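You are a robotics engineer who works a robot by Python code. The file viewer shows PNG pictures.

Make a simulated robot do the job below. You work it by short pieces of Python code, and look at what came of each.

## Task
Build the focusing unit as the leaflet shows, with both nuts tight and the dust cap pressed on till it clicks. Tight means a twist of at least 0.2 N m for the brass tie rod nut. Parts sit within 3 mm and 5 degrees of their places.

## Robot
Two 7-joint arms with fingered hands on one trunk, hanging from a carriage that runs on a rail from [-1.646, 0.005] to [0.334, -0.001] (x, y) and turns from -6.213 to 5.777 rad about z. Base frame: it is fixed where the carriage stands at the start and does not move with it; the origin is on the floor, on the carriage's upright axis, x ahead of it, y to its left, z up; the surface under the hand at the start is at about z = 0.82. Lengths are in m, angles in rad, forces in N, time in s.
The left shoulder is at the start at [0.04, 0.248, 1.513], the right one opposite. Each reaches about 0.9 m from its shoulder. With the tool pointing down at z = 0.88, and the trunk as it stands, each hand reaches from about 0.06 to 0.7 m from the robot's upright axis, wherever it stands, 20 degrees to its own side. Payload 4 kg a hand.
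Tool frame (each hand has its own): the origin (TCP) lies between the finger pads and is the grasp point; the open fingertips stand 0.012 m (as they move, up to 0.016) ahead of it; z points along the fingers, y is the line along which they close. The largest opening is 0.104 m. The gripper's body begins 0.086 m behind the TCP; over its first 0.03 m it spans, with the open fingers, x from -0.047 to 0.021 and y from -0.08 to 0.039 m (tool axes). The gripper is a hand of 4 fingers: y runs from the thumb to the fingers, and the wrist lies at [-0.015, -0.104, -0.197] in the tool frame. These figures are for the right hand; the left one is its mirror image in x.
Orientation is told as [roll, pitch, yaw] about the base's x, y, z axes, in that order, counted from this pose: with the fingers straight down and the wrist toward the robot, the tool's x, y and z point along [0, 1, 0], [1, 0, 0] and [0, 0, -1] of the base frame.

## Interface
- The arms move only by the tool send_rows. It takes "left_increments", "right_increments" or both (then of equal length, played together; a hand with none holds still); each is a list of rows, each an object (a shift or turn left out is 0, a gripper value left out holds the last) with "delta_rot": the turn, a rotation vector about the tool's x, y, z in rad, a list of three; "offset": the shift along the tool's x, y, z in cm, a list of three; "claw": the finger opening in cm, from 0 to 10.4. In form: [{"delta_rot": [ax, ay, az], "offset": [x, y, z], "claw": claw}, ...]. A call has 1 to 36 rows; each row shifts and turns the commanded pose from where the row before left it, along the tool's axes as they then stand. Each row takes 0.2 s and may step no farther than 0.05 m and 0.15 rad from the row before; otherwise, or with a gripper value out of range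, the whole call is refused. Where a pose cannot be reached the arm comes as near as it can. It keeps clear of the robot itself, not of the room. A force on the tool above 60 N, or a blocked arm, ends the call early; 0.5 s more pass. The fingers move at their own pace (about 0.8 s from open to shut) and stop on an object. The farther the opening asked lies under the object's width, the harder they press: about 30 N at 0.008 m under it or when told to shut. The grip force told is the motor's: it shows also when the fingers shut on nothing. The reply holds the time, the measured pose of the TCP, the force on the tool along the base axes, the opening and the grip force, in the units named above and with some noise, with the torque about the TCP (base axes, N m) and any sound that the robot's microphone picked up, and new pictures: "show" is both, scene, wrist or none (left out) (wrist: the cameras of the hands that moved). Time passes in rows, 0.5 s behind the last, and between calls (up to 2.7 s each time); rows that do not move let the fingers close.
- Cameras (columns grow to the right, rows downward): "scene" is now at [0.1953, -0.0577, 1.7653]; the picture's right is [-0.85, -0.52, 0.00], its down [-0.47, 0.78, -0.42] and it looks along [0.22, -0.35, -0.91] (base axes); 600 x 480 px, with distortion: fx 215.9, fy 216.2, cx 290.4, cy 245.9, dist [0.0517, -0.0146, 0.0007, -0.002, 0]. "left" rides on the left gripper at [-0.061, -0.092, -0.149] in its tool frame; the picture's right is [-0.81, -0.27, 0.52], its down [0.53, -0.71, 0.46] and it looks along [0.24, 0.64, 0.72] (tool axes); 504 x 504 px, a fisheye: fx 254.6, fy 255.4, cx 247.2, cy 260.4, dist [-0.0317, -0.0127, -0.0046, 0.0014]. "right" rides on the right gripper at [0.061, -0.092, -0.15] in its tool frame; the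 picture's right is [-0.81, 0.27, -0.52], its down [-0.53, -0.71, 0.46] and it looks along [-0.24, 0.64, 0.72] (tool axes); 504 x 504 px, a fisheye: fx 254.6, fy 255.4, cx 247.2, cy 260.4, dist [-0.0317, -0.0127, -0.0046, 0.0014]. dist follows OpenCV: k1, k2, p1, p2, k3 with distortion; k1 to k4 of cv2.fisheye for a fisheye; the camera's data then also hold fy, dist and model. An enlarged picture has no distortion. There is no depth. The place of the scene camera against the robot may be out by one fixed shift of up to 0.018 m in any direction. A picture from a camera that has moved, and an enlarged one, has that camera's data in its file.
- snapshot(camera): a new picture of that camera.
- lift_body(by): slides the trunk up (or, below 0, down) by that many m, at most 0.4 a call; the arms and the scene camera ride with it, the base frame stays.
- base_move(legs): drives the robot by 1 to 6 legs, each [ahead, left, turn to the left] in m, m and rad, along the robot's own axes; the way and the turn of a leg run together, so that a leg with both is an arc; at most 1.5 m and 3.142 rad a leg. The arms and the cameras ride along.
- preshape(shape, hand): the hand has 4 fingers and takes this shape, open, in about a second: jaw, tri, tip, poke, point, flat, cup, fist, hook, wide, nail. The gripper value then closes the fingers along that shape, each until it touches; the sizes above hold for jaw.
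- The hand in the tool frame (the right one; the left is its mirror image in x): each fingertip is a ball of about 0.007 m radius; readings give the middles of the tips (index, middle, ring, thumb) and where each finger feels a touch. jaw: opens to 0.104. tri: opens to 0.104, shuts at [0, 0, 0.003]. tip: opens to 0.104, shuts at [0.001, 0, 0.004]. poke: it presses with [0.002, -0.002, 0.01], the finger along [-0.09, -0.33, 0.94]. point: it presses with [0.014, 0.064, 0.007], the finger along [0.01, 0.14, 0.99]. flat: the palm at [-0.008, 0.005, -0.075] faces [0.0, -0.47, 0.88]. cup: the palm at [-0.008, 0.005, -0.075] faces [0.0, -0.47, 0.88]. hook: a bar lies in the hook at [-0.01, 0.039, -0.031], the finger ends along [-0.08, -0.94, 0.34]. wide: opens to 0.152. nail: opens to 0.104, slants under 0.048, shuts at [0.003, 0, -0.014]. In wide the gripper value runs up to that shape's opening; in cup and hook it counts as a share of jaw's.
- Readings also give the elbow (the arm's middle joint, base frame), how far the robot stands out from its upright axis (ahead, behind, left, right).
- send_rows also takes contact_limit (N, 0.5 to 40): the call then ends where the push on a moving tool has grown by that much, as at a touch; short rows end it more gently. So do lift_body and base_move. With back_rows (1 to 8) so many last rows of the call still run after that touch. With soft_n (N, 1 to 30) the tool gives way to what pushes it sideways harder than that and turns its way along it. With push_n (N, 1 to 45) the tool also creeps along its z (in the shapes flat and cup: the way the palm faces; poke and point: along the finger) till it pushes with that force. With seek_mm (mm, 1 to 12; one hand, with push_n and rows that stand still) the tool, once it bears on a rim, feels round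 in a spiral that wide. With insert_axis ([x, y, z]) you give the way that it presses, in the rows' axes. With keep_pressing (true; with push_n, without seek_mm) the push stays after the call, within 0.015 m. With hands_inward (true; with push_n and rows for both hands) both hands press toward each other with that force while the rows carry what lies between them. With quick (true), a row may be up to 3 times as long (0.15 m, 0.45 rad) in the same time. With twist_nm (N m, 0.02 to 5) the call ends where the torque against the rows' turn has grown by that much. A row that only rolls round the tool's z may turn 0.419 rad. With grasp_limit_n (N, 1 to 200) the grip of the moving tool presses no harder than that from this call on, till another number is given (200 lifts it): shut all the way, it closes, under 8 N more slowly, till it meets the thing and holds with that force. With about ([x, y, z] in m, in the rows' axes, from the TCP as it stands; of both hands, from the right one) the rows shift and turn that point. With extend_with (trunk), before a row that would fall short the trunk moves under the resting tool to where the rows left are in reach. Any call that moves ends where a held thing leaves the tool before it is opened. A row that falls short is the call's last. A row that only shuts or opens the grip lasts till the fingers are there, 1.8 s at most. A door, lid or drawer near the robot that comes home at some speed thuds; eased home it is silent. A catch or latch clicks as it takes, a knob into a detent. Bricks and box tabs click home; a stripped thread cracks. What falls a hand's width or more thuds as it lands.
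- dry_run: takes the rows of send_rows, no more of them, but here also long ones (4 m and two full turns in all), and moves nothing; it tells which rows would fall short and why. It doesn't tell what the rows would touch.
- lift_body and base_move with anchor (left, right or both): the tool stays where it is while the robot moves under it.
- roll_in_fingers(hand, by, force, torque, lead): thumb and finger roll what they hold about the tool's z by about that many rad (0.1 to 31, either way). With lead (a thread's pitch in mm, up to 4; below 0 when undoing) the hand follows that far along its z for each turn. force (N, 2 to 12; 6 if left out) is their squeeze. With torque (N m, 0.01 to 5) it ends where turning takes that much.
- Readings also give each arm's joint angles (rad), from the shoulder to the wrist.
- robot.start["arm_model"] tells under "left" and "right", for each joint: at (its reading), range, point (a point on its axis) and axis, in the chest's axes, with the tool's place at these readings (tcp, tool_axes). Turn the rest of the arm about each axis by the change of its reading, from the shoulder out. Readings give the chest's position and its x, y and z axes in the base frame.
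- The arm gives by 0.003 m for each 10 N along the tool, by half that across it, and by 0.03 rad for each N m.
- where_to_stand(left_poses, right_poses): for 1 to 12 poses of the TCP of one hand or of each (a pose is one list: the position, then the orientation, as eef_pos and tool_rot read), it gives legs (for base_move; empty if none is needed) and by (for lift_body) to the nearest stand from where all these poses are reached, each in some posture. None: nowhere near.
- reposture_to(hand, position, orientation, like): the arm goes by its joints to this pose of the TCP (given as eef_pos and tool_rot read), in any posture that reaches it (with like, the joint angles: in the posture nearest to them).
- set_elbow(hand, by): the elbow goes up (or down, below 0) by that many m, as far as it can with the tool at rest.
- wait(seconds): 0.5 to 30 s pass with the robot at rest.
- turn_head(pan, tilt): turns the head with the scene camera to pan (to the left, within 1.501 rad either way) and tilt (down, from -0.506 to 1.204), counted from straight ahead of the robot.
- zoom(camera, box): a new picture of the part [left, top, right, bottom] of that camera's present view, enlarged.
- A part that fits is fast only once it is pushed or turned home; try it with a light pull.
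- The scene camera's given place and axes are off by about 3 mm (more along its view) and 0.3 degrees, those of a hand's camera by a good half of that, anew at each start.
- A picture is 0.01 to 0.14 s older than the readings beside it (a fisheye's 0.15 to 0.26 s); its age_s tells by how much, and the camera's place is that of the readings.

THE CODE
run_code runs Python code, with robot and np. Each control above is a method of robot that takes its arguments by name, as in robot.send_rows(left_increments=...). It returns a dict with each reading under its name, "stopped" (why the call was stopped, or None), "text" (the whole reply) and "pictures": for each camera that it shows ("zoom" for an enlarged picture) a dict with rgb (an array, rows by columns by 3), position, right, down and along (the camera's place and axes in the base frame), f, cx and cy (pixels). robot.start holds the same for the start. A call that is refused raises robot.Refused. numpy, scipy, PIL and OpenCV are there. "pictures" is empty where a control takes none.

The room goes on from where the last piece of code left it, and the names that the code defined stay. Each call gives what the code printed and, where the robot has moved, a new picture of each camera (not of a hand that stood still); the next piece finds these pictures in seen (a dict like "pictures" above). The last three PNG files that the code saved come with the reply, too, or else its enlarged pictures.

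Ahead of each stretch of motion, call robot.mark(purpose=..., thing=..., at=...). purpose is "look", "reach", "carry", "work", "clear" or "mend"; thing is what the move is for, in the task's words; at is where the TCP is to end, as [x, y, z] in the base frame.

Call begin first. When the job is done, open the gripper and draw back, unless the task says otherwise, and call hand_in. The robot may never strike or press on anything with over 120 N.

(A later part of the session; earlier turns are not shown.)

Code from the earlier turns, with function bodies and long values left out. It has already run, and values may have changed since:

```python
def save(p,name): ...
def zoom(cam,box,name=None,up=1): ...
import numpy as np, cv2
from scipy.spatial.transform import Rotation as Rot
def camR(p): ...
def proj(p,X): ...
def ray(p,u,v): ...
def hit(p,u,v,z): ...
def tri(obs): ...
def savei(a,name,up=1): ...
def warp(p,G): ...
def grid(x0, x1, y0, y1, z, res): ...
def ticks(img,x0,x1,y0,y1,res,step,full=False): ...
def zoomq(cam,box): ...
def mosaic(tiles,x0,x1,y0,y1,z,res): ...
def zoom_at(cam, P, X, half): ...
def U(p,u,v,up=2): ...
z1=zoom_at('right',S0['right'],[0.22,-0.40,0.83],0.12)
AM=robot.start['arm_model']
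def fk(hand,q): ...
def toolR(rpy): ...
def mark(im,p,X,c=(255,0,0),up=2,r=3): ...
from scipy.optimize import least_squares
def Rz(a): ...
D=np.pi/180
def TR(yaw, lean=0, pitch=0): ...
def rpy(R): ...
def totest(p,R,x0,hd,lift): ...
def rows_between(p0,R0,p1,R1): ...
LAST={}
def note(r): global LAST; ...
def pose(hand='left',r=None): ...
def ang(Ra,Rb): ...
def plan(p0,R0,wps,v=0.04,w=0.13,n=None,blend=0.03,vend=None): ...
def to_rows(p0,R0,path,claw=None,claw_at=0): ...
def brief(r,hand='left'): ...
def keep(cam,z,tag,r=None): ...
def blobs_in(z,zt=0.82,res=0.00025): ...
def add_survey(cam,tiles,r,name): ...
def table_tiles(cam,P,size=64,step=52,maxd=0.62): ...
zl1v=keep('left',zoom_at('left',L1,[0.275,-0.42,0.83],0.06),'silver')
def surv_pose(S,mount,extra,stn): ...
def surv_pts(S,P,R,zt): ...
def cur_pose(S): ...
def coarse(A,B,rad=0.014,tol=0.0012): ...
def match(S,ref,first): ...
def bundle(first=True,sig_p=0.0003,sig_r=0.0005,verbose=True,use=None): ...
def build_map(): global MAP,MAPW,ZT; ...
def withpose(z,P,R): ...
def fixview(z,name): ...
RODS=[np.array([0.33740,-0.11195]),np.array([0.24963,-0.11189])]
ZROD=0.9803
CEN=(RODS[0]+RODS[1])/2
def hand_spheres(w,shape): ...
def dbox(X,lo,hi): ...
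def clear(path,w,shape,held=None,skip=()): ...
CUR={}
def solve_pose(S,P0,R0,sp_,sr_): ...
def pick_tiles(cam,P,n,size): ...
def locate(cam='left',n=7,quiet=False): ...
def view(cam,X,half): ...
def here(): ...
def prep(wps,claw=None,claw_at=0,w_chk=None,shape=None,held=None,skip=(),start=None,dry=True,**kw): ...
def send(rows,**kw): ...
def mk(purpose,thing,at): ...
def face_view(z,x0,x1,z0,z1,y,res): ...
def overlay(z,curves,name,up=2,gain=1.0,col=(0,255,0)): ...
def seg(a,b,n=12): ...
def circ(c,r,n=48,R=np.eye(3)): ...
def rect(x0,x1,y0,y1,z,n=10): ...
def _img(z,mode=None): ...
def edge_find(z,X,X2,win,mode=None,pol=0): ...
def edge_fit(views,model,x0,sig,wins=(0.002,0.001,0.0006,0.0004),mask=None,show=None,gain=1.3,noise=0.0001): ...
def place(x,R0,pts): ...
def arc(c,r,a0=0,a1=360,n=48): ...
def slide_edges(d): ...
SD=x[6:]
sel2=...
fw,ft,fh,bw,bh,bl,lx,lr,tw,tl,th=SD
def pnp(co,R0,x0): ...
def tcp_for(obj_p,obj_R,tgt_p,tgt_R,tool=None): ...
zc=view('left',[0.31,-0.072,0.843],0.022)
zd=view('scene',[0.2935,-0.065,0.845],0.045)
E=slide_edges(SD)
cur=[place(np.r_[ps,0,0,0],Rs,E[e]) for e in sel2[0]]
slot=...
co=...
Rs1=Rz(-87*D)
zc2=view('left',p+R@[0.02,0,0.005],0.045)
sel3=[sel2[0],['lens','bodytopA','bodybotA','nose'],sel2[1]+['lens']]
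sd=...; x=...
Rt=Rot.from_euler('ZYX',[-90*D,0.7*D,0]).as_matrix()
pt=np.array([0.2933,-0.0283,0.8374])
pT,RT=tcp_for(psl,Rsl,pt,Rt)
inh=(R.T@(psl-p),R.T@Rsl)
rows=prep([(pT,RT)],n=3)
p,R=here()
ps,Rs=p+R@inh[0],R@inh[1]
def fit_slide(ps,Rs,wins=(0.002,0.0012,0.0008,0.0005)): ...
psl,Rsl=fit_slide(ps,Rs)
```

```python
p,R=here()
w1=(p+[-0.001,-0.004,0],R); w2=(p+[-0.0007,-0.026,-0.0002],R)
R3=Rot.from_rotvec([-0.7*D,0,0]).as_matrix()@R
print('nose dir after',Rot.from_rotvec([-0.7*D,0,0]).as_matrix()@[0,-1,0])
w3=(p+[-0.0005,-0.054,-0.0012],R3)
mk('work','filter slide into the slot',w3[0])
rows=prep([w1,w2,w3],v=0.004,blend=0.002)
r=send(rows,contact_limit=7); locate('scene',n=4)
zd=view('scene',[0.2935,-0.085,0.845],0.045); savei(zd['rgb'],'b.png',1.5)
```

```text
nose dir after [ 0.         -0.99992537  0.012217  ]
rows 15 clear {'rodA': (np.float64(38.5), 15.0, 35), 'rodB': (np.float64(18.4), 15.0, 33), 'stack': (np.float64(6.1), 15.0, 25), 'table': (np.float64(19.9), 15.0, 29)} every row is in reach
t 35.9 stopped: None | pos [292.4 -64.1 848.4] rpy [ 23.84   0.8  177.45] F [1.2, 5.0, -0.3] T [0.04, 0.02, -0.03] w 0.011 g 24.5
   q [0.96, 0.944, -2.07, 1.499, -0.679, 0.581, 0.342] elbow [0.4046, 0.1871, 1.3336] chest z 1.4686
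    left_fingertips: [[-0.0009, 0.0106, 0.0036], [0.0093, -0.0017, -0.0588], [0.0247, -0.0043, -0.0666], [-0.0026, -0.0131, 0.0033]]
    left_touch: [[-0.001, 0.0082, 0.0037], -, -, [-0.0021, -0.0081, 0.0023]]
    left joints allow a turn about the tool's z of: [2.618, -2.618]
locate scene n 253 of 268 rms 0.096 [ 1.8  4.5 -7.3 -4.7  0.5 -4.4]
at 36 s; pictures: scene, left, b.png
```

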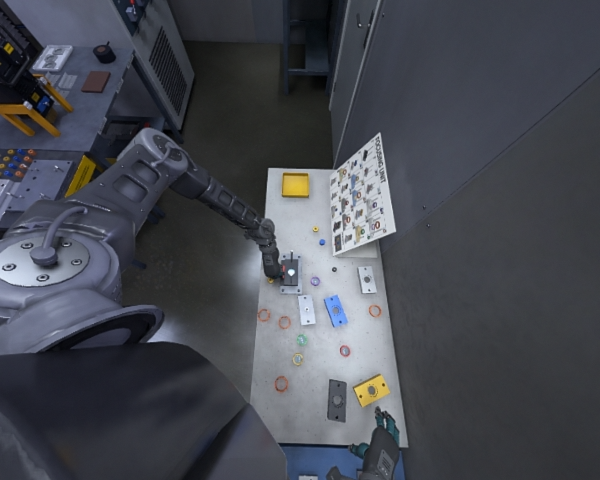

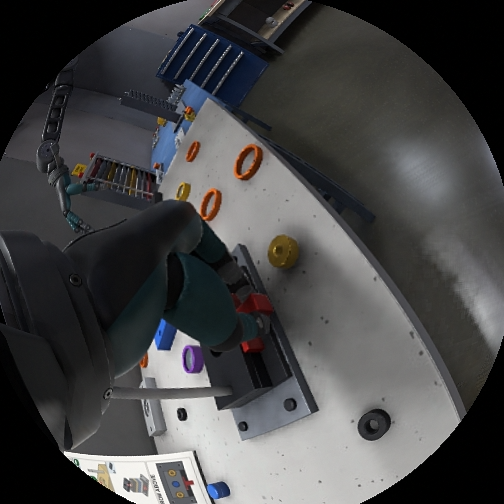

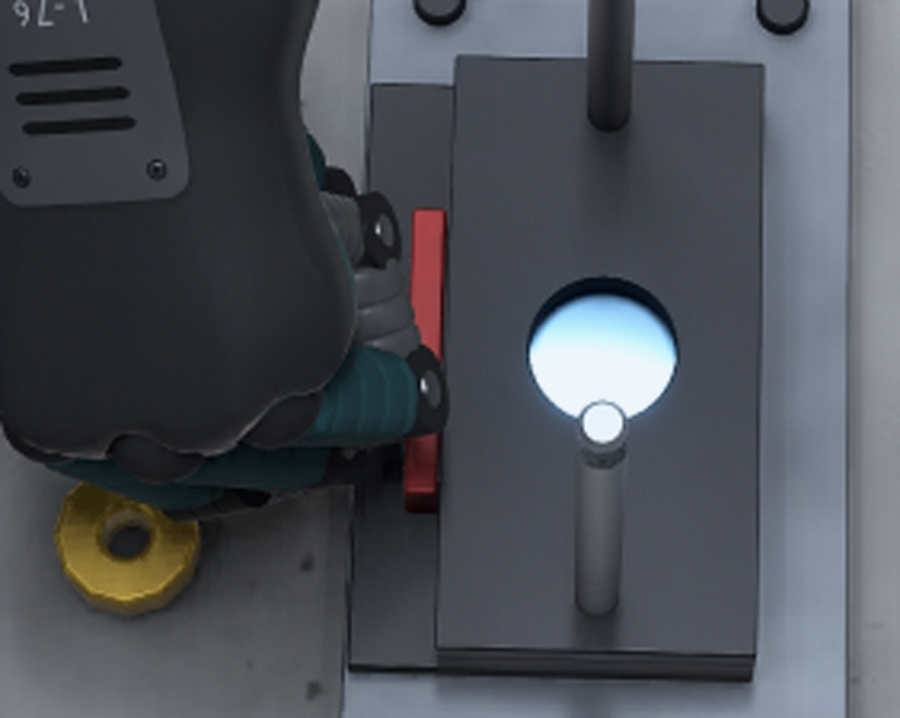

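```python
locate(); zc=view('left',[0.315,-0.083,0.845],0.014); savei(np.clip(np.asarray(zc['rgb'])*1.8,0,255),'a.png',1.2)
p,R=here(); mk('work','filter slide pressed home',p+[0,-0.002,0])
rows=prep([(p+[0,-0.0022,0],R)],n=3,dry=False); r=send(rows,contact_limit=10); locate(); locate('scene',n=4)
zc=view('left',[0.315,-0.083,0.845],0.014); savei(np.clip(np.asarray(zc['rgb'])*1.8,0,255),'b.png',1.2)
zd=view('scene',[0.2935,-0.085,0.845],0.045); savei(zd['rgb'],'c.png',1.5)
```

```text
locate: n 38 of 39 rms 0.032 sd [0.06 0.09 0.07 0.46 0.16 0.21] 
   TCP in map [292.33 -65.05 850.5 ] rpy [ 23.47   0.92 178.03] map-reading [-0.07 -0.95  2.1 ] [ 6.3 -2.4 10.3]
rows 3 clear {'rodB': (np.float64(20.0), 3.0, 33), 'stack': (np.float64(8.8), 3.0, 25), 'table': (np.float64(20.0), 0.0, 29)} 
t 36.9 stopped: None | pos [292.7 -64.3 848.2] rpy [ 23.72   0.86 177.56] F [1.3, 6.7, 0.1] T [-0.01, 0.0, 0.0] w 0.0109 g 25.0
   q [0.962, 0.941, -2.07, 1.496, -0.679, 0.585, 0.344] elbow [0.4052, 0.1875, 1.3353] chest z 1.4686
    left_fingertips: [[-0.0013, 0.0108, 0.0029], [0.0093, -0.0017, -0.0588], [0.0247, -0.0043, -0.0666], [-0.002, -0.0138, 0.0022]]
    left_touch: [[-0.0014, 0.0071, 0.0031], -, -, [-0.0017, -0.0081, 0.0028]]
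    left joints allow a turn about the tool's z of: [2.618, -2.269]
locate: n 39 of 40 rms 0.036 sd [0.06 0.09 0.07 0.45 0.15 0.21] 
   TCP in map [293.03 -65.62 850.56] rpy [ 23.67   0.87 177.51] map-reading [ 0.33 -1.32  2.36] [ 0.8 -0.2 -0.9]
locate scene n 250 of 266 rms 0.097 [ 1.9  4.7 -7.3 -4.8  0.5 -4.3]
at 37 s; pictures: scene, a.png, b.png, c.png
```

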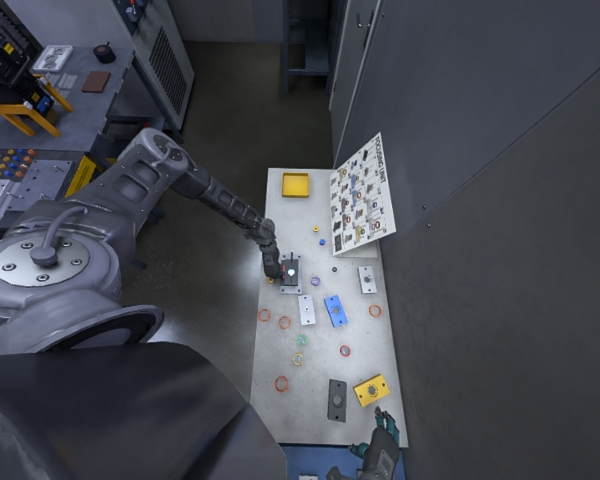

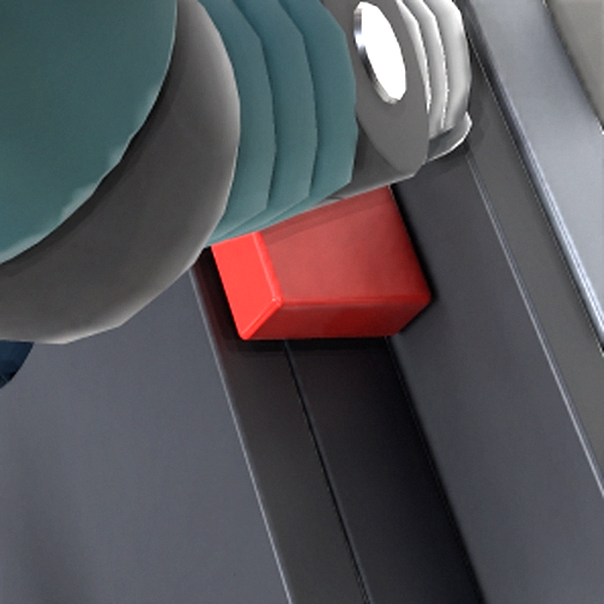

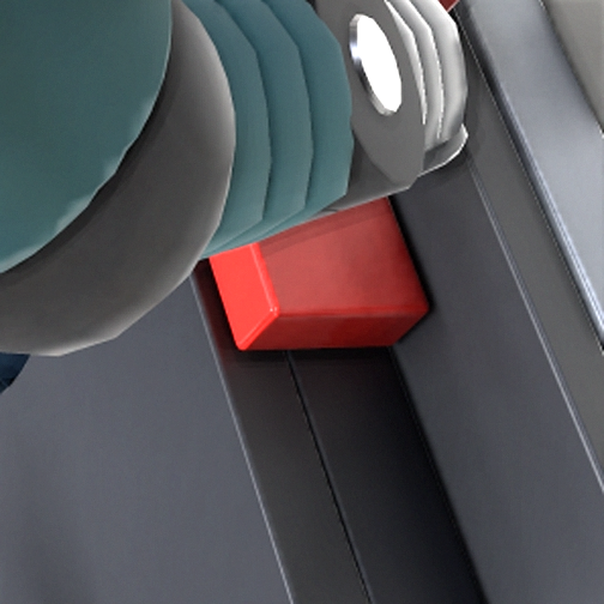

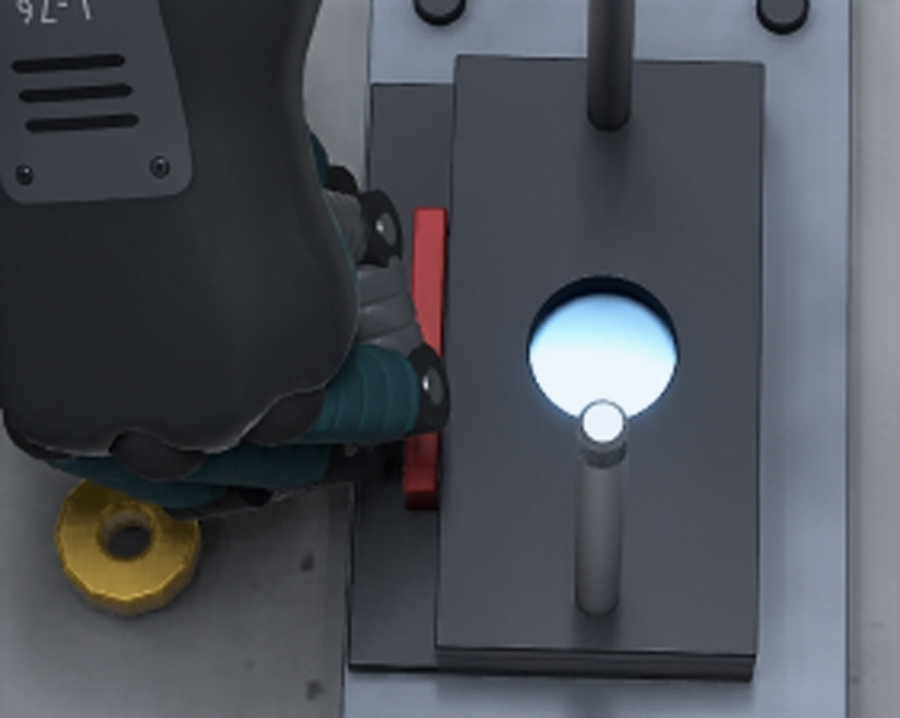

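```python
def plate_edges(d,cam_local,seat=True):
    L,W,H,hx,rh,rs=d; E=[]
    cs=[(-L,-W),(L,-W),(L,W),(-L,W)]; ns=[(0,-1),(1,0),(0,1),(-1,0)]
    vis=[np.dot(np.array(cam_local[:2])-cs[i],ns[i])>0.004 for i in range(4)]
    for i in range(4):
        a,b=np.array(cs[i]),np.array(cs[(i+1)%4]); n=int(np.linalg.norm(b-a)/0.0025); t=(b-a)/np.linalg.norm(b-a)*0.0015
        E.append(seg([*(a+t),H],[*(b-t),H],max(n,2) if False else (40 if i%2==0 else 22)))
        if vis[i]: E.append(seg([*(a+t),0],[*(b-t),0],40 if i%2==0 else 22))
        if vis[i] or vis[i-1]: E.append(seg([*a,0.002],[*a,H-0.002],9))
    E+=[arc([hx,0,H],rh,n=25),arc([-hx,0,H],rh,n=25)]
    if seat: E.append(arc([0,0,H],rs,n=60))
    return E
def fit_plate(views,p0,R0,d,sigp,sigd=None,wins=(0.0015,0.001,0.0006,0.0004),show='a.png',seat=True,mask=None,gain=1.2):
    cl=[R0.T@(z['position']-p0) for z in views]
    x,sd=edge_fit(views,lambda x,k:[place(x,R0,e) for e in plate_edges(x[6:],cl[k],seat)],np.r_[p0,0,0,0,d],np.r_[sigp,np.zeros(6) if sigd is None else sigd],wins=wins,show=show,mask=mask,gain=gain)
    R=Rot.from_rotvec(x[3:6]).as_matrix()@R0
    print('plate',np.round(x[:3]*1000,2),'ypr',np.round(Rot.from_matrix(R).as_euler('ZYX')/D,2),'sd',np.round(sd[:6]*1000,2),'dims',np.round(x[6:]*1000,2)); return x[:3],R,x[6:]
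zsv=view('scene',[0.273,-0.424,0.83],0.065); v1=fixview(zl1v,'L1'); v0=fixview(z1,'R0')
h1,e1=tri([U(v1,148,604),U(v0,810,90)]); h2,e2=tri([U(v1,734,435),U(v0,727,327)]); print(h1,h2,e1,e2)
c=(h1+h2)/2; a=np.arctan2(*(h1-h2)[[1,0]])
pSi,RSi,PD=fit_plate([v1,zsv],np.r_[c[:2],ZT],Rz(a),[0.0533,0.0275,c[2]-ZT,0.0439,0.0047,0.0185],[.002,.002,0,0,0,.02],[.001]*6)
```

```text
[ 0.31688475 -0.41697803  0.84239898] [ 0.22968268 -0.42389045  0.84235969] [3.337567819429003e-05, 3.337567819423091e-05] [0.00010152214697838214, 0.00010152214697844677]
fit: n 536 median mm 0.076 inl 0.92
plate [ 273.27 -420.41  820.56] ypr [4.44 0.   0.  ] sd [0.01 0.02 0.   0.   0.   0.43] dims [53.58 27.59 21.56 43.79  4.63 18.56]
at 37 s; pictures: a.png
```

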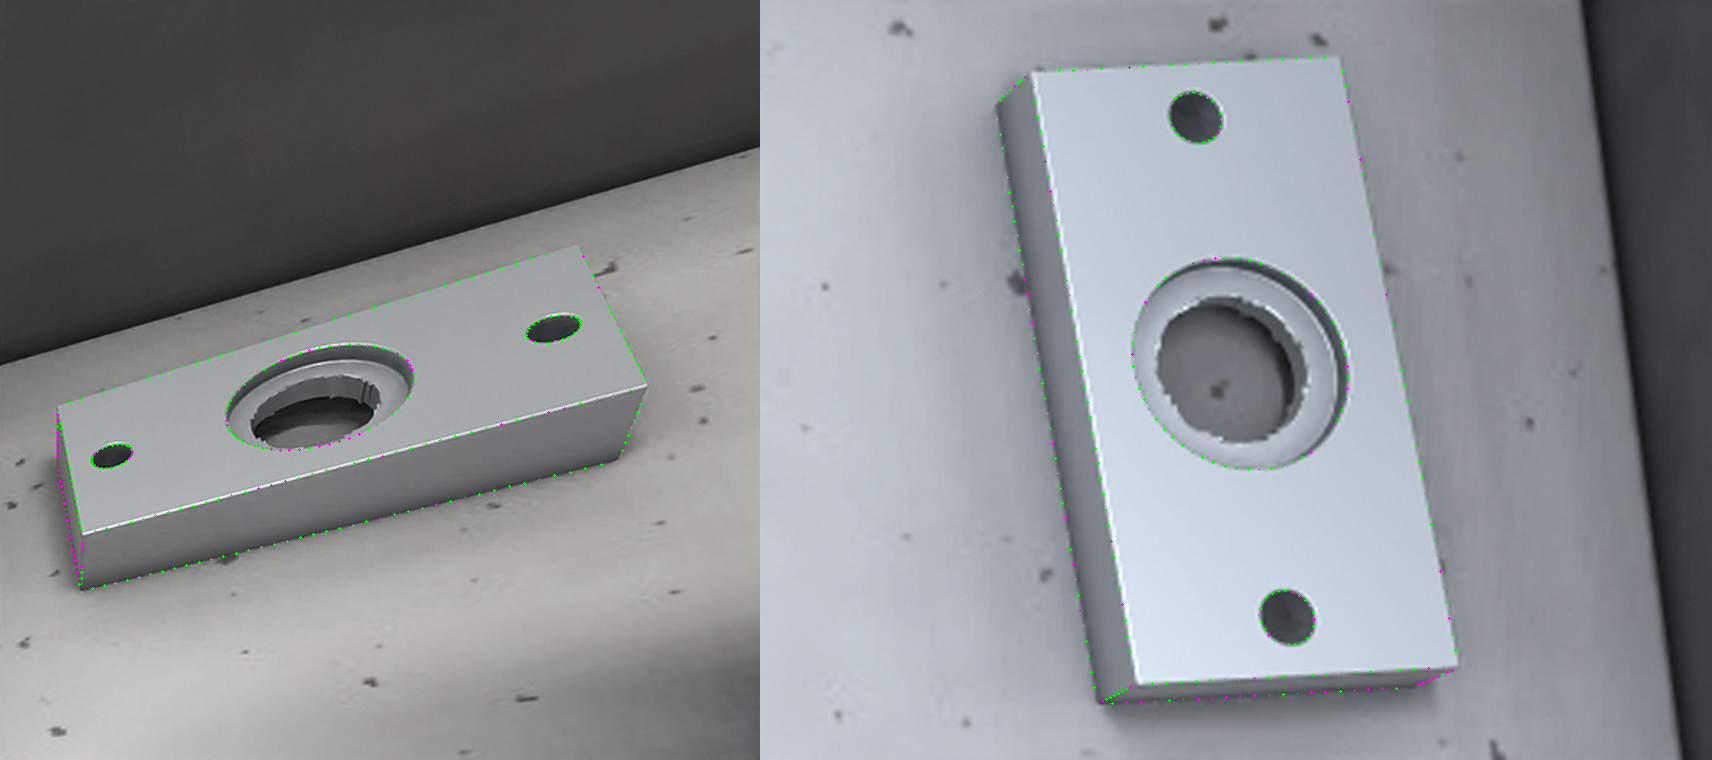

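```python
Z0={'offset':[0,0,0]}
def plate_grasp(pp,Rp,yaw_near,zg=0.0158,off=0.0115):
    a=Rot.from_matrix(Rp).as_euler('ZYX')[0]/D-90
    a+=180*np.round((yaw_near-a)/180); R=TR(a); return np.r_[pp[:2],pp[2]+zg]-R@[off,0,0],R
pg,Rg=plate_grasp(pSi,RSi,-90)
p,R=here(); phi=np.array([0.275,-0.20,1.005])
rows=prep([(p+[0,0.014,0.03],R),([0.292,-0.035,1.0],TR(-140,12)),([0.285,-0.11,1.02],TR(-110,4)),(phi,Rg)],w_chk=0.034,blend=0.02)
rows=[{'claw':3.4}]+rows
p2=plan(phi,Rg,[(pg+[0,0.01,0.09],Rg),(pg,Rg)]); print(clear(p2,0.07,'jaw'))
print(robot.dry_run(left_increments=rows+to_rows(phi,Rg,p2))['text'].split('\n')[0])
```

```text
rows 16 clear {'rodA': (np.float64(37.9), 0.0, 25), 'rodB': (np.float64(22.2), 0.0, 33), 'stack': (np.float64(9.8), 0.0, 25), 'table': (np.float64(19.9), 0.0, 29)} every row is in reach
{'wall': (np.float64(15.2), 9.0, 27), 'table': (np.float64(5.8), 9.0, 29)}
every row is in reach
at 37 s; pictures: scene
```

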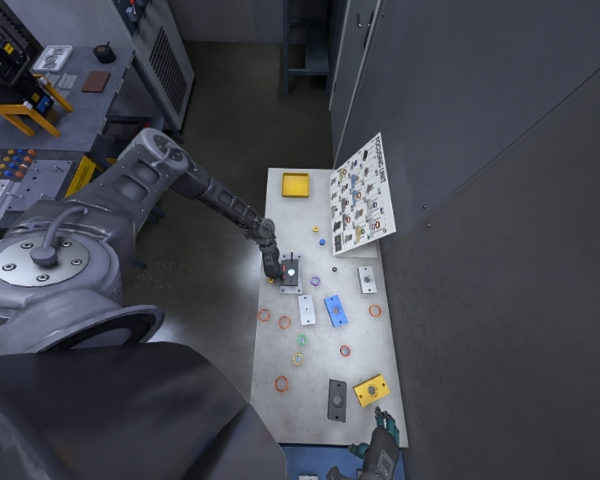

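```python
mk('clear','filter slide',p+[0,0.014,0.03]); r=send(rows)
mk('reach','silver plate',pg); r=note(robot.preshape(shape='jaw',hand='left')); brief(r)
locate()
zp1=view('left',[0.263,-0.213,0.827],0.025); savei(zp1['rgb'],'a.png',1.5)
rows=prep([(pg+[0,0.025,0.085],Rg),(pg+[0,0,0.032],Rg)],claw=0.072)
```

```text
t 43.0 stopped: None | pos [ 275.7 -202.6 1005.3] rpy [ 6.000e-02 -6.000e-02 -8.537e+01] F [-0.7, 0.3, -0.2] T [0.0, -0.01, 0.02] w 0.0357 g 0.1
   q [-0.15, 0.476, -0.382, 2.08, -2.681, 1.089, 3.007] elbow [0.2017, 0.2462, 1.175] chest z 1.4681
    left_fingertips: [[-0.0001, 0.0244, 0.0037], [0.0075, -0.0035, -0.0469], [0.0252, -0.0076, -0.0551], [-0.0008, -0.025, 0.0031]]
    left joints allow a turn about the tool's z of: [5.585, 0.0]
t 43.9 stopped: None | pos [ 276.3 -203.2 1003.5] rpy [-6.000e-02 -1.700e-01 -8.543e+01] F [0.0, 0.3, 0.5] T [0.0, 0.02, -0.04] w 0.0988 g 0.0
   q [-0.147, 0.476, -0.384, 2.079, -2.681, 1.091, 3.009] elbow [0.1997, 0.2454, 1.1745] chest z 1.4681
    left_fingertips: [[-0.0057, 0.0571, 0.0032], [0.0122, 0.0514, 0.0052], [0.0275, 0.0552, 0.001], [0.0006, -0.0589, 0.0018]]
locate: n 184 of 216 rms 0.075 sd [0.04 0.06 0.03 0.14 0.08 0.06] 
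   TCP in map [ 277.37 -203.86 1004.48] rpy [-7.000e-02 -1.000e-01 -8.537e+01] map-reading [ 1.07 -0.66  0.98] [1.2 0.3 1. ]
rows 9 clear {'wall': (np.float64(14.6), 9.0, 27), 'table': (np.float64(37.8), 9.0, 29)} every row is in reach
at 44 s; pictures: scene, left, a.png
```

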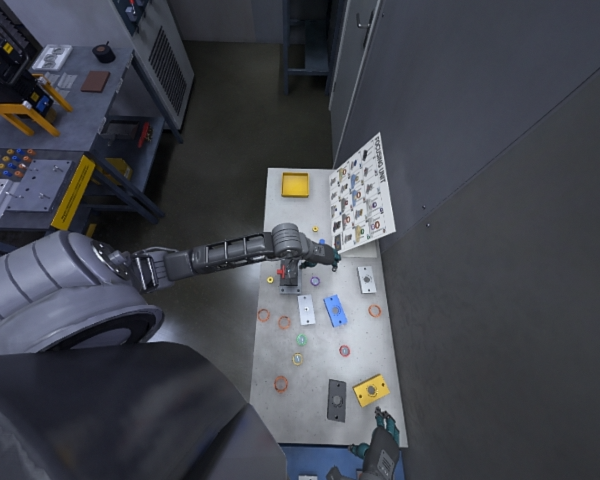

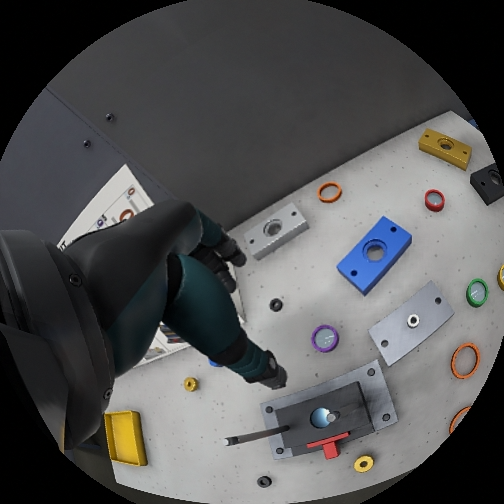

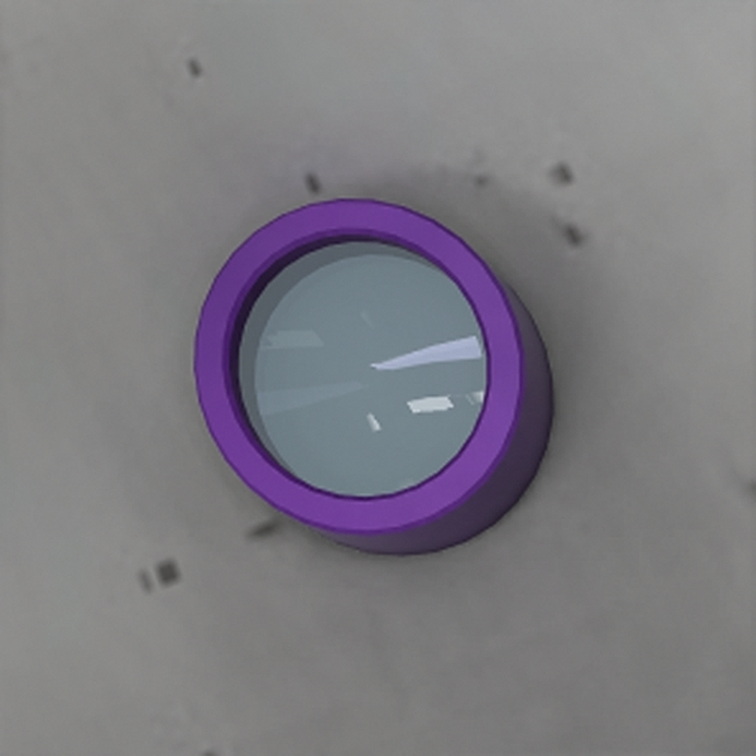

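```python
def chest():
    return np.array(LAST['chest position']), np.array(LAST['chest axes']).T
def fkw(q,ch=None):
    c,Rc=ch or chest(); t,R,P,A=fk('left',q); return c+Rc@t,Rc@R,c+P@Rc.T
q0=np.array(LAST['left_joint angles']); t,R,P=fkw(q0); print(t,rpy(R)/D,P[3],LAST['left_elbow'])
rng=np.array(AM['left']['range'])
def ik(p,R,qi,w=0.01,ch=None):
    f=lambda q:(lambda o:np.r_[(o[0]-p)*10,Rot.from_matrix(o[1]@R.T).as_rotvec()*2,w*(q-qi)])(fkw(q,ch))
    s=least_squares(f,np.clip(qi,rng[:,0]+1e-3,rng[:,1]-1e-3),bounds=(rng[:,0],rng[:,1])); return s.x,np.abs(s.fun[:6]).max()
for tgt in ([0.272,-0.25,0.985],[0.27,-0.30,0.96],[0.268,-0.34,0.94]):
    q1,e=ik(np.array(tgt),Rg,np.array([0.2,0.6,-0.7,1.8,0.4,-0.8,0.0])); print(tgt,np.round(q1,2),round(e,4),np.round(fkw(q1)[2][3],3))
    path=[fkw(q0+(q1-q0)*s)[:2] for s in np.linspace(0,1,13)]
    print(np.round(np.array([a for a,b in path]).T,2)); print(clear(path,0.104,'jaw'))
```

```text
[ 0.2767167  -0.20271842  1.00441157] [-4.26226896e-02 -1.69768460e-02 -8.53747179e+01] [0.20247143 0.24484499 1.17335568] [0.1997, 0.2454, 1.1745]
[0.272, -0.25, 0.985] [ 0.13  0.59 -0.7   1.93  0.46 -0.97  0.12] 0.0 [0.272 0.208 1.193]
[[ 0.28  0.24  0.22  0.21  0.21  0.24  0.27  0.3   0.33  0.34  0.33  0.31
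   0.27]
 [-0.2  -0.24 -0.28 -0.3  -0.33 -0.34 -0.35 -0.35 -0.35 -0.33 -0.31 -0.29
  -0.25]
 [ 1.    1.03  1.07  1.11  1.15  1.17  1.18  1.17  1.15  1.1   1.06  1.02
   0.98]]
{'rodB': (np.float64(33.9), 0.0, 25)}
[0.27, -0.3, 0.96] [ 0.22  0.45 -0.75  1.73  0.42 -0.94  0.09] 0.0 [0.26  0.157 1.179]
[[ 0.28  0.24  0.22  0.21  0.22  0.24  0.27  0.3   0.33  0.34  0.33  0.31
   0.27]
 [-0.2  -0.25 -0.28 -0.32 -0.34 -0.36 -0.37 -0.38 -0.38 -0.37 -0.35 -0.33
  -0.3 ]
 [ 1.    1.03  1.06  1.1   1.13  1.16  1.16  1.15  1.12  1.08  1.03  0.99
   0.96]]
{'rodB': (np.float64(33.9), 0.0, 25), 'leaflet': (np.float64(17.7), 10.5, 37)}
[0.268, -0.34, 0.94] [ 0.3   0.33 -0.78  1.55  0.41 -0.9   0.06] 0.0 [0.25  0.115 1.174]
[[ 0.28  0.24  0.22  0.21  0.22  0.24  0.27  0.3   0.33  0.34  0.33  0.3
   0.27]
 [-0.2  -0.25 -0.29 -0.32 -0.35 -0.37 -0.39 -0.4  -0.4  -0.4  -0.39 -0.37
  -0.34]
 [ 1.    1.02  1.05  1.09  1.12  1.14  1.15  1.13  1.1   1.06  1.01  0.97
   0.94]]
{'rodB': (np.float64(33.9), 0.0, 25), 'leaflet': (np.float64(-7.0), 9.75, 37)}
at 44 s; pictures: none, as the robot has not moved
```

```python
tgt=[0.270,-0.25,0.985]; q1,e=ik(np.array(tgt),Rg,np.array([0.2,0.7,-0.8,1.8,0.4,-0.8,0.1]))
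mk('reach','silver plate',pg+[0,0,0.032])
r=note(robot.reposture_to(hand='left',position=tgt,orientation=[float(a) for a in rpy(Rg)],like=[float(a) for a in q1])); brief(r)
rows=prep([(pg+[0,0.02,0.075],Rg),(pg+[0,0.001,0.032],Rg)],claw=0.072)
if abs(r['left_joint angles'][6])<1.5:
    r=send(rows+[Z0]); locate()
    z=view('left',pSi+[0,0,0.015],0.06); pSi2,RSi2,_=fit_plate([z],pSi,RSi,PD,[.002,.002,0,0,0,.02])
```

```text
t 49.3 stopped: None | pos [ 271.1 -249.1  984.7] rpy [ 1.700e-01 -6.000e-02 -8.554e+01] F [0.1, -0.4, -0.4] T [-0.05, 0.02, 0.0] w 0.101 g 0.0
   q [0.19, 0.648, -0.787, 1.929, 0.463, -0.939, 0.201] elbow [0.2886, 0.2071, 1.2045] chest z 1.4686
    left_fingertips: [[-0.006, 0.0584, 0.0025], [0.0107, 0.0598, 0.0041], [0.0282, 0.0604, 0.001], [0.0002, -0.0599, 0.0014]]
rows 7 clear {'wall': (np.float64(15.6), 7.0, 27), 'table': (np.float64(37.8), 7.0, 29)} every row is in reach
t 51.2 stopped: None | pos [ 259.8 -419.   867.3] rpy [  0.    0.  -85.6] F [0.0, 1.3, 0.8] T [0.0, -0.03, 0.05] w 0.0707 g 0.0
   q [0.515, 0.079, -0.913, 0.962, 0.461, -0.628, 0.016] elbow [0.2367, 0.0121, 1.1956] chest z 1.4686
    left_fingertips: [[-0.0061, 0.0424, 0.0047], [0.011, 0.0433, 0.0036], [0.0282, 0.0433, -0.0003], [0.0, -0.0436, 0.0034]]
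    left joints allow a turn about the tool's z of: [0.698, -0.873]
locate: n 44 of 44 rms 0.039 sd [0.11 0.19 0.08 0.96 0.47 0.21] 
   TCP in map [ 262.21 -420.41  868.36] rpy [-6.000e-02 -6.000e-02 -8.561e+01] map-reading [ 2.41 -1.41  1.06] [-1.1  1.  -0.1]
fit: n 169 median mm 0.074 inl 0.89
plate [ 273.4  -420.34  820.56] ypr [4.52 0.   0.  ] sd [0.02 0.02 0.   0.   0.   0.64] dims [53.58 27.59 21.56 43.79  4.63 18.56]
at 51 s; pictures: scene, left, a.png
```

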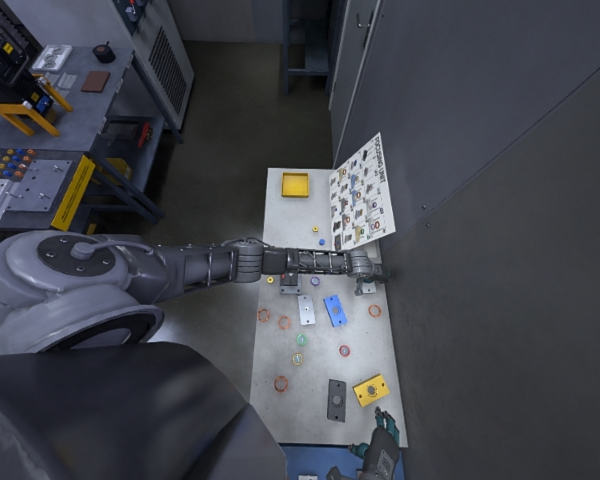

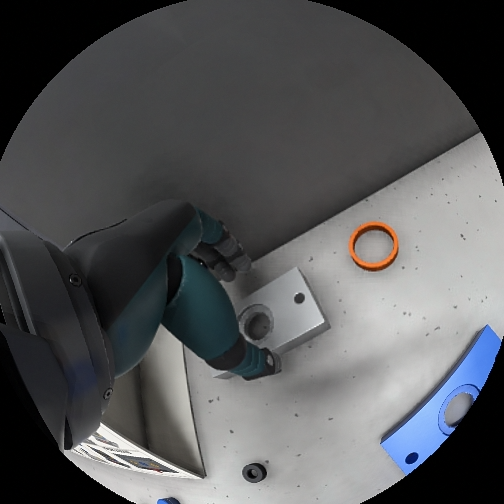

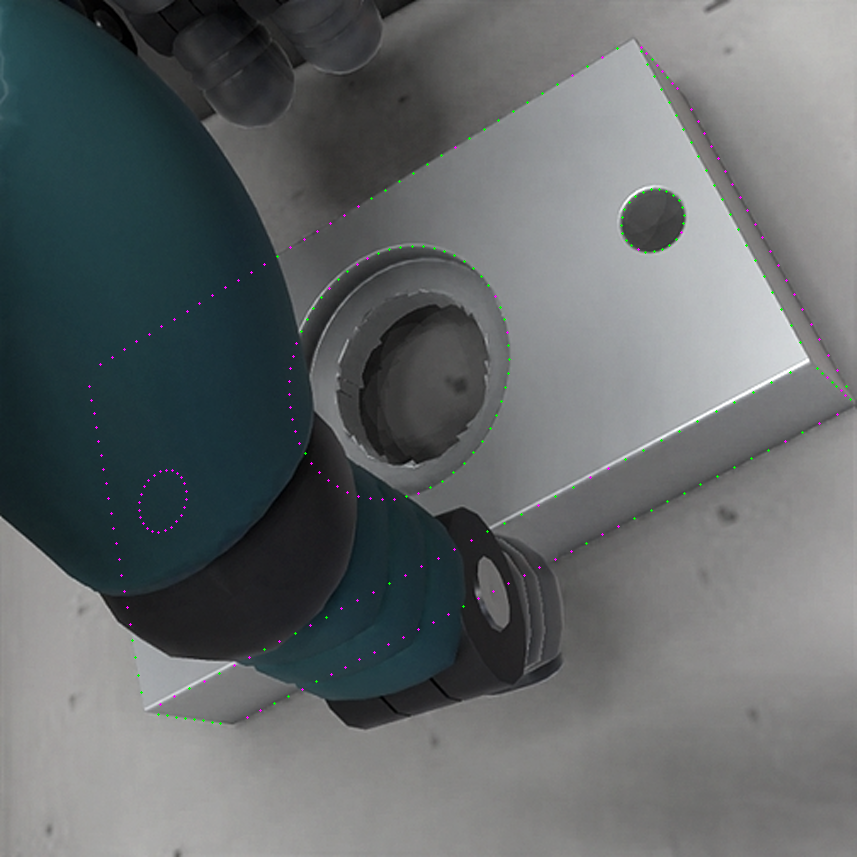

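```python
zrg=view('left',[0.154,-0.442,0.825],0.028); savei(zrg['rgb'],'b.png',1.4)
pg,Rg=plate_grasp(pSi2,RSi2,-90)
mk('reach','silver plate',pg)
rows=prep([(pg,Rg)],v=0.012)
r=send(rows+[Z0,{'claw':0.0},Z0],grasp_limit_n=30); locate()
z=view('left',pSi+[0,0,0.015],0.055); pSi3,RSi3,_=fit_plate([z],pSi2,RSi2,PD,[.002,.002,0.001,0.02,0.02,.03],wins=(0.003,0.002,0.001,0.0006,0.0004))
```

```text
rows 5 clear {'wall': (np.float64(15.0), 5.0, 27), 'table': (np.float64(5.8), 5.0, 29)} every row is in reach
t 53.9 stopped: None | pos [ 259.3 -421.3  835.2] rpy [  0.    0.  -85.6] F [-0.2, 0.1, 0.5] T [0.04, 0.02, -0.03] w 0.046 g 30.1
   q [0.543, 0.012, -0.923, 0.77, 0.515, -0.51, -0.059] elbow [0.2205, -0.0075, 1.1968] chest z 1.4686
    left_mean force: [0.01, -0.26, 0.03]
    left_fingertips: [[-0.0048, 0.0323, 0.0033], [0.0113, 0.0317, 0.004], [0.0271, 0.032, 0.0001], [-0.0009, -0.033, 0.003]]
    left_touch: [[-0.0058, 0.0276, 0.0042], [0.0113, 0.0276, 0.0032], [0.0268, 0.0271, 0.0003], [-0.0011, -0.0273, 0.0029]]
    left joints allow a turn about the tool's z of: [0.175, -0.698]
locate: n 36 of 36 rms 0.032 sd [0.1  0.15 0.08 0.85 0.44 0.25] 
   TCP in map [ 261.79 -420.68  836.06] rpy [-9.000e-02  2.000e-02 -8.563e+01] map-reading [2.49 0.62 0.86] [ 0.2  1.5 -0.6]
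fit: n 157 median mm 0.065 inl 0.9
plate [ 273.46 -419.07  820.49] ypr [ 5.65 -0.33 -0.23] sd [0.06 0.08 0.1  1.7  1.71 0.9 ] dims [53.58 27.59 21.56 43.79  4.63 18.56]
at 54 s; pictures: scene, left, b.png, a.png
```

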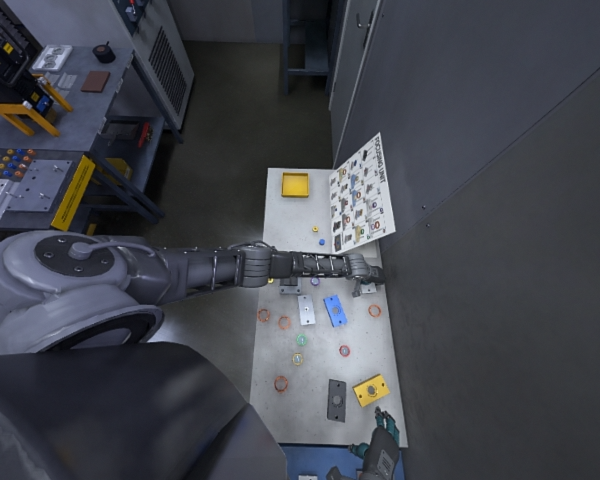

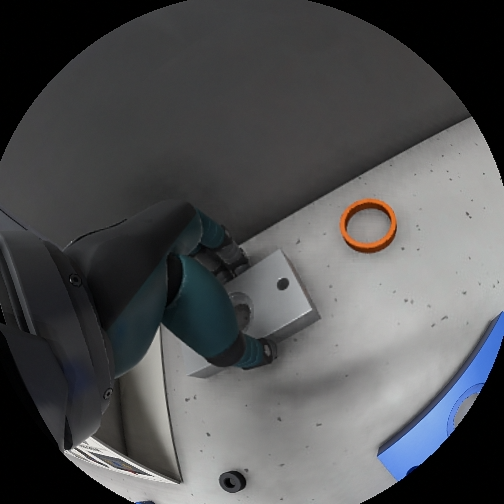

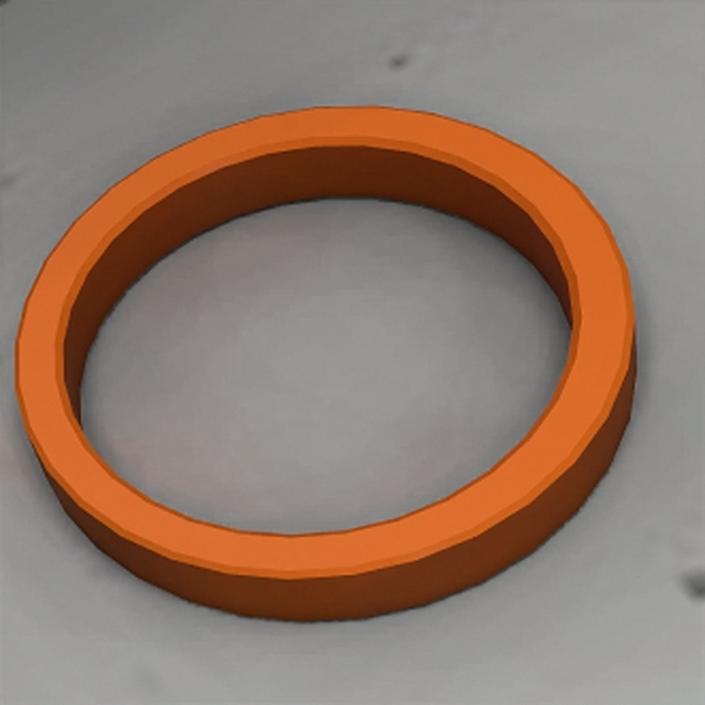

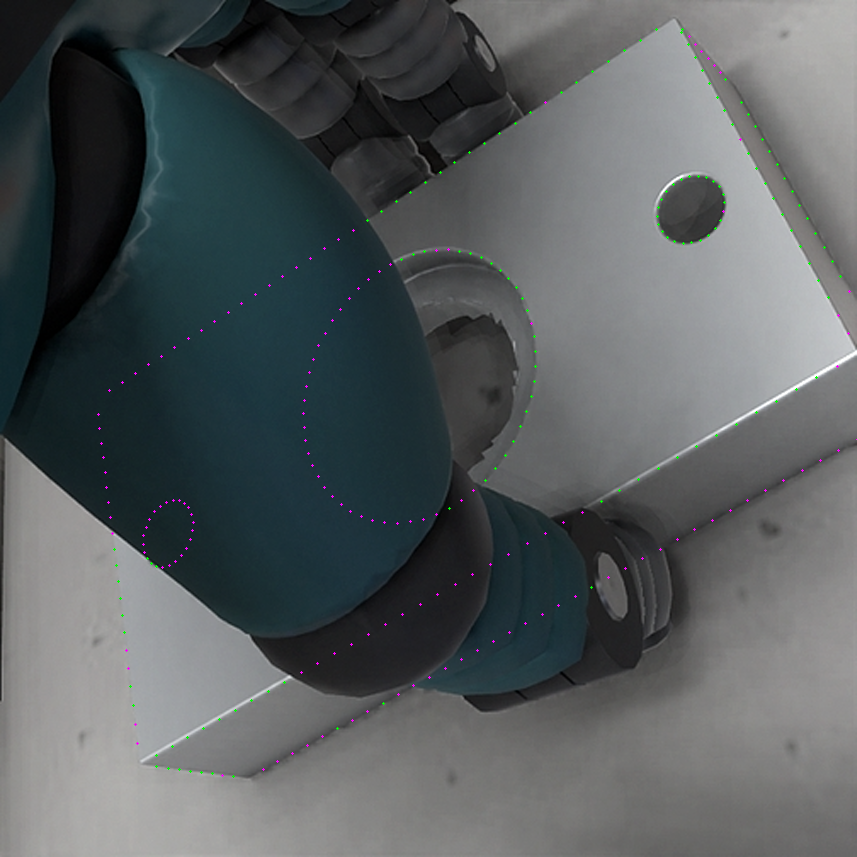

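```python
def inhand(po,Ro):
    p,R=here(); return (R.T@(po-p),R.T@Ro)
def obj_now(inh):
    p,R=here(); return p+R@inh[0],R@inh[1]
def tcp_of(inh,po,Ro):
    R=Ro@inh[1].T; return np.array(po)-R@inh[0],R
def plate_spheres(inh,d):
    L,W,H=d[:3]; pts=np.array([[x,y,0.004] for x in np.linspace(-L+.004,L-.004,14) for y in np.linspace(-W+.004,W-.004,7)])
    return inh[0]+pts@inh[1].T,np.full(len(pts),0.004)
AROD=np.arctan2(*(RODS[0]-RODS[1])[[1,0]]); RA=Rz(AROD)
inh=inhand(pSi3,RSi3); print(np.round(inh[0]*1000,2))
pT,RT=tcp_of(inh,np.r_[CEN,ZROD+0.007],RA); p,R=here()
rows=prep([(p+[0,0.004,0.045],R),(pT+[0,-0.075,0.012],RT),(pT+[0,-0.01,0.012],RT),(pT,RT)],held=plate_spheres(inh,PD),w_chk=0.055,blend=0.025,v=0.035)
mk('carry','silver plate',pT); r=send(rows+[Z0]); locate(); locate('scene',n=5)
def see_plate(inh,d,seat=True,scene=True,wins=(0.002,0.0012,0.0007,0.0004),show='a.png'):
    po,Ro=obj_now(inh); V=[view('left',po+[0,0,0.012],0.062)]
    if scene: V.append(view('scene',po+[-0.02,0,0.012],0.05))
    po2,Ro2,_=fit_plate(V,po,Ro,d,[.002,.002,0.002,0.03,0.03,.03],wins=wins,seat=seat,show=show)
    print('  holes - rods mm',[np.round((po2+Ro2@[s*d[3],0,0])[:2]*1000-RODS[k]*1000,2) for k,s in ((0,np.sign(Ro2[0,0])),(1,-np.sign(Ro2[0,0])))],'shift from expected',np.round((po2-po)*1000,2))
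    return po2,Ro2
po,Ro=see_plate(inh,PD)
```

```text
[11.78 -0.71 15.55]
rows 13 clear {'rodA': (np.float64(3.2), 13.0, 125), 'rodB': (np.float64(3.2), 13.0, 48), 'wall': (np.float64(20.3), 0.0, 27), 'table': (np.float64(-0.5), 0.0, 44), 'leaflet': (np.float64(35.9), 5.0, 129)} every row is in reach
t 57.1 stopped: None | pos [ 278.9 -111.7 1004.3] rpy [ -0.52   0.46 -91.1 ] F [-0.1, 0.0, -3.1] T [0.01, 0.02, 0.02] w 0.0429 g 30.3
   q [-0.091, 1.124, -0.668, 2.217, 0.627, -0.695, 0.187] elbow [0.3258, 0.3242, 1.3114] chest z 1.4685
    left_fingertips: [[-0.0061, 0.0313, 0.0038], [0.0113, 0.0317, 0.004], [0.0272, 0.0308, -0.0003], [-0.0009, -0.033, 0.003]]
    left_touch: [[-0.0061, 0.0277, 0.0041], [0.0115, 0.0264, 0.0029], [0.0274, 0.0258, 0.0006], [0.0005, -0.0292, 0.0029]]
    left joints allow a turn about the tool's z of: [4.014, -2.443]
locate: n 195 of 241 rms 0.089 sd [0.04 0.04 0.03 0.11 0.07 0.05] 
   TCP in map [ 278.79 -113.03 1003.99] rpy [ -0.5    0.39 -91.17] map-reading [-0.11 -1.33 -0.31] [-1.1 -0.2 -1.2]
locate scene n 270 of 294 rms 0.077 [ 1.5  4.6 -7.4 -4.8  0.2 -4. ]
fit: n 230 median mm 0.041 inl 0.92
plate [ 289.77 -112.17  988.04] ypr [0.39 2.08 0.02] sd [0.02 0.03 0.05 1.4  0.88 0.47] dims [53.58 27.59 21.56 43.79  4.63 18.56]
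  holes - rods mm [array([-3.87,  0.08]), array([-3.61, -0.58])] shift from expected [-0.68  0.27 -0.3 ]
at 57 s; pictures: scene, left, a.png
```

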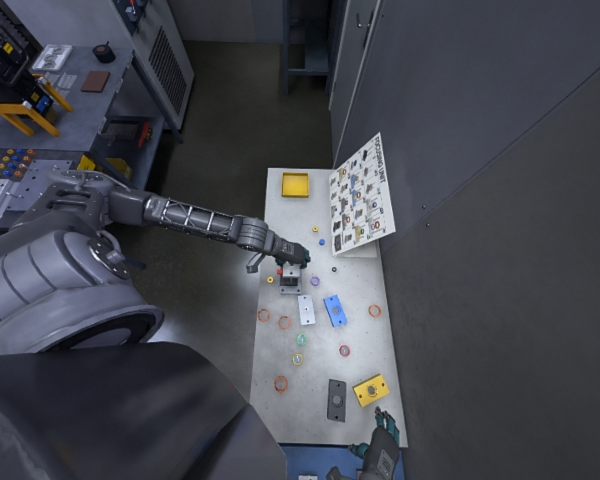

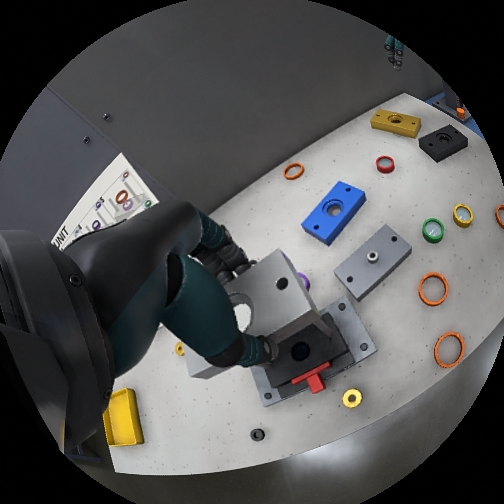

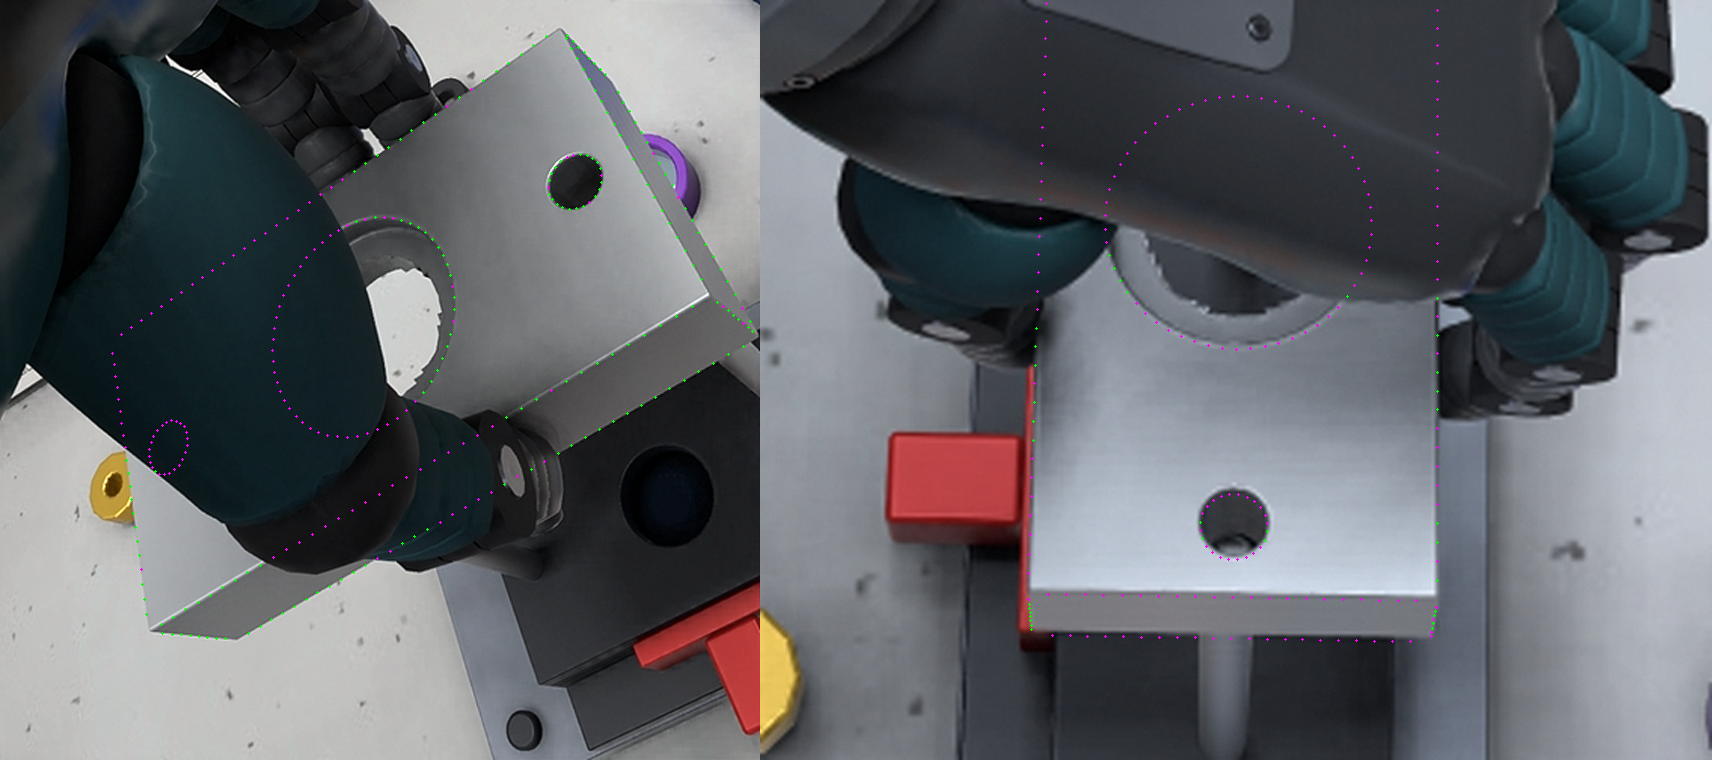

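```python
inh=inhand(po,Ro); locate(); locate('scene',n=6); print(np.round(CUR['scene']['sd']*1000,2))
po,Ro=see_plate(inh,PD)
zs_=view('scene',po+[-0.02,0,0.012],0.05); fit_plate([zs_],po,Ro,PD,[.002,.002,0,0,0,.03],show='b.png')
```

```text
locate: n 195 of 240 rms 0.088 sd [0.04 0.04 0.03 0.11 0.07 0.05] 
   TCP in map [ 278.79 -113.02 1003.99] rpy [ -0.5    0.39 -91.17] map-reading [-0.11 -1.32 -0.31] [-1.1 -0.2 -1.2]
locate scene n 303 of 327 rms 0.092 [ 1.1  5.  -7.7 -5.2 -0.2 -3.9]
[0.13 0.2  0.07 0.22 0.13 0.04]
fit: n 230 median mm 0.036 inl 0.88
plate [ 289.67 -112.04  988.15] ypr [0.38 2.1  0.01] sd [0.02 0.03 0.05 1.4  0.83 0.48] dims [53.58 27.59 21.56 43.79  4.63 18.56]
  holes - rods mm [array([-3.97,  0.2 ]), array([-3.72, -0.44])] shift from expected [-0.1   0.13  0.1 ]
fit: n 103 median mm 0.069 inl 0.9
plate [ 290.25 -111.96  988.15] ypr [0.4  2.1  0.01] sd [0.03 0.05 0.   0.   0.   1.28] dims [53.58 27.59 21.56 43.79  4.63 18.56]
at 57 s; pictures: a.png, b.png
```

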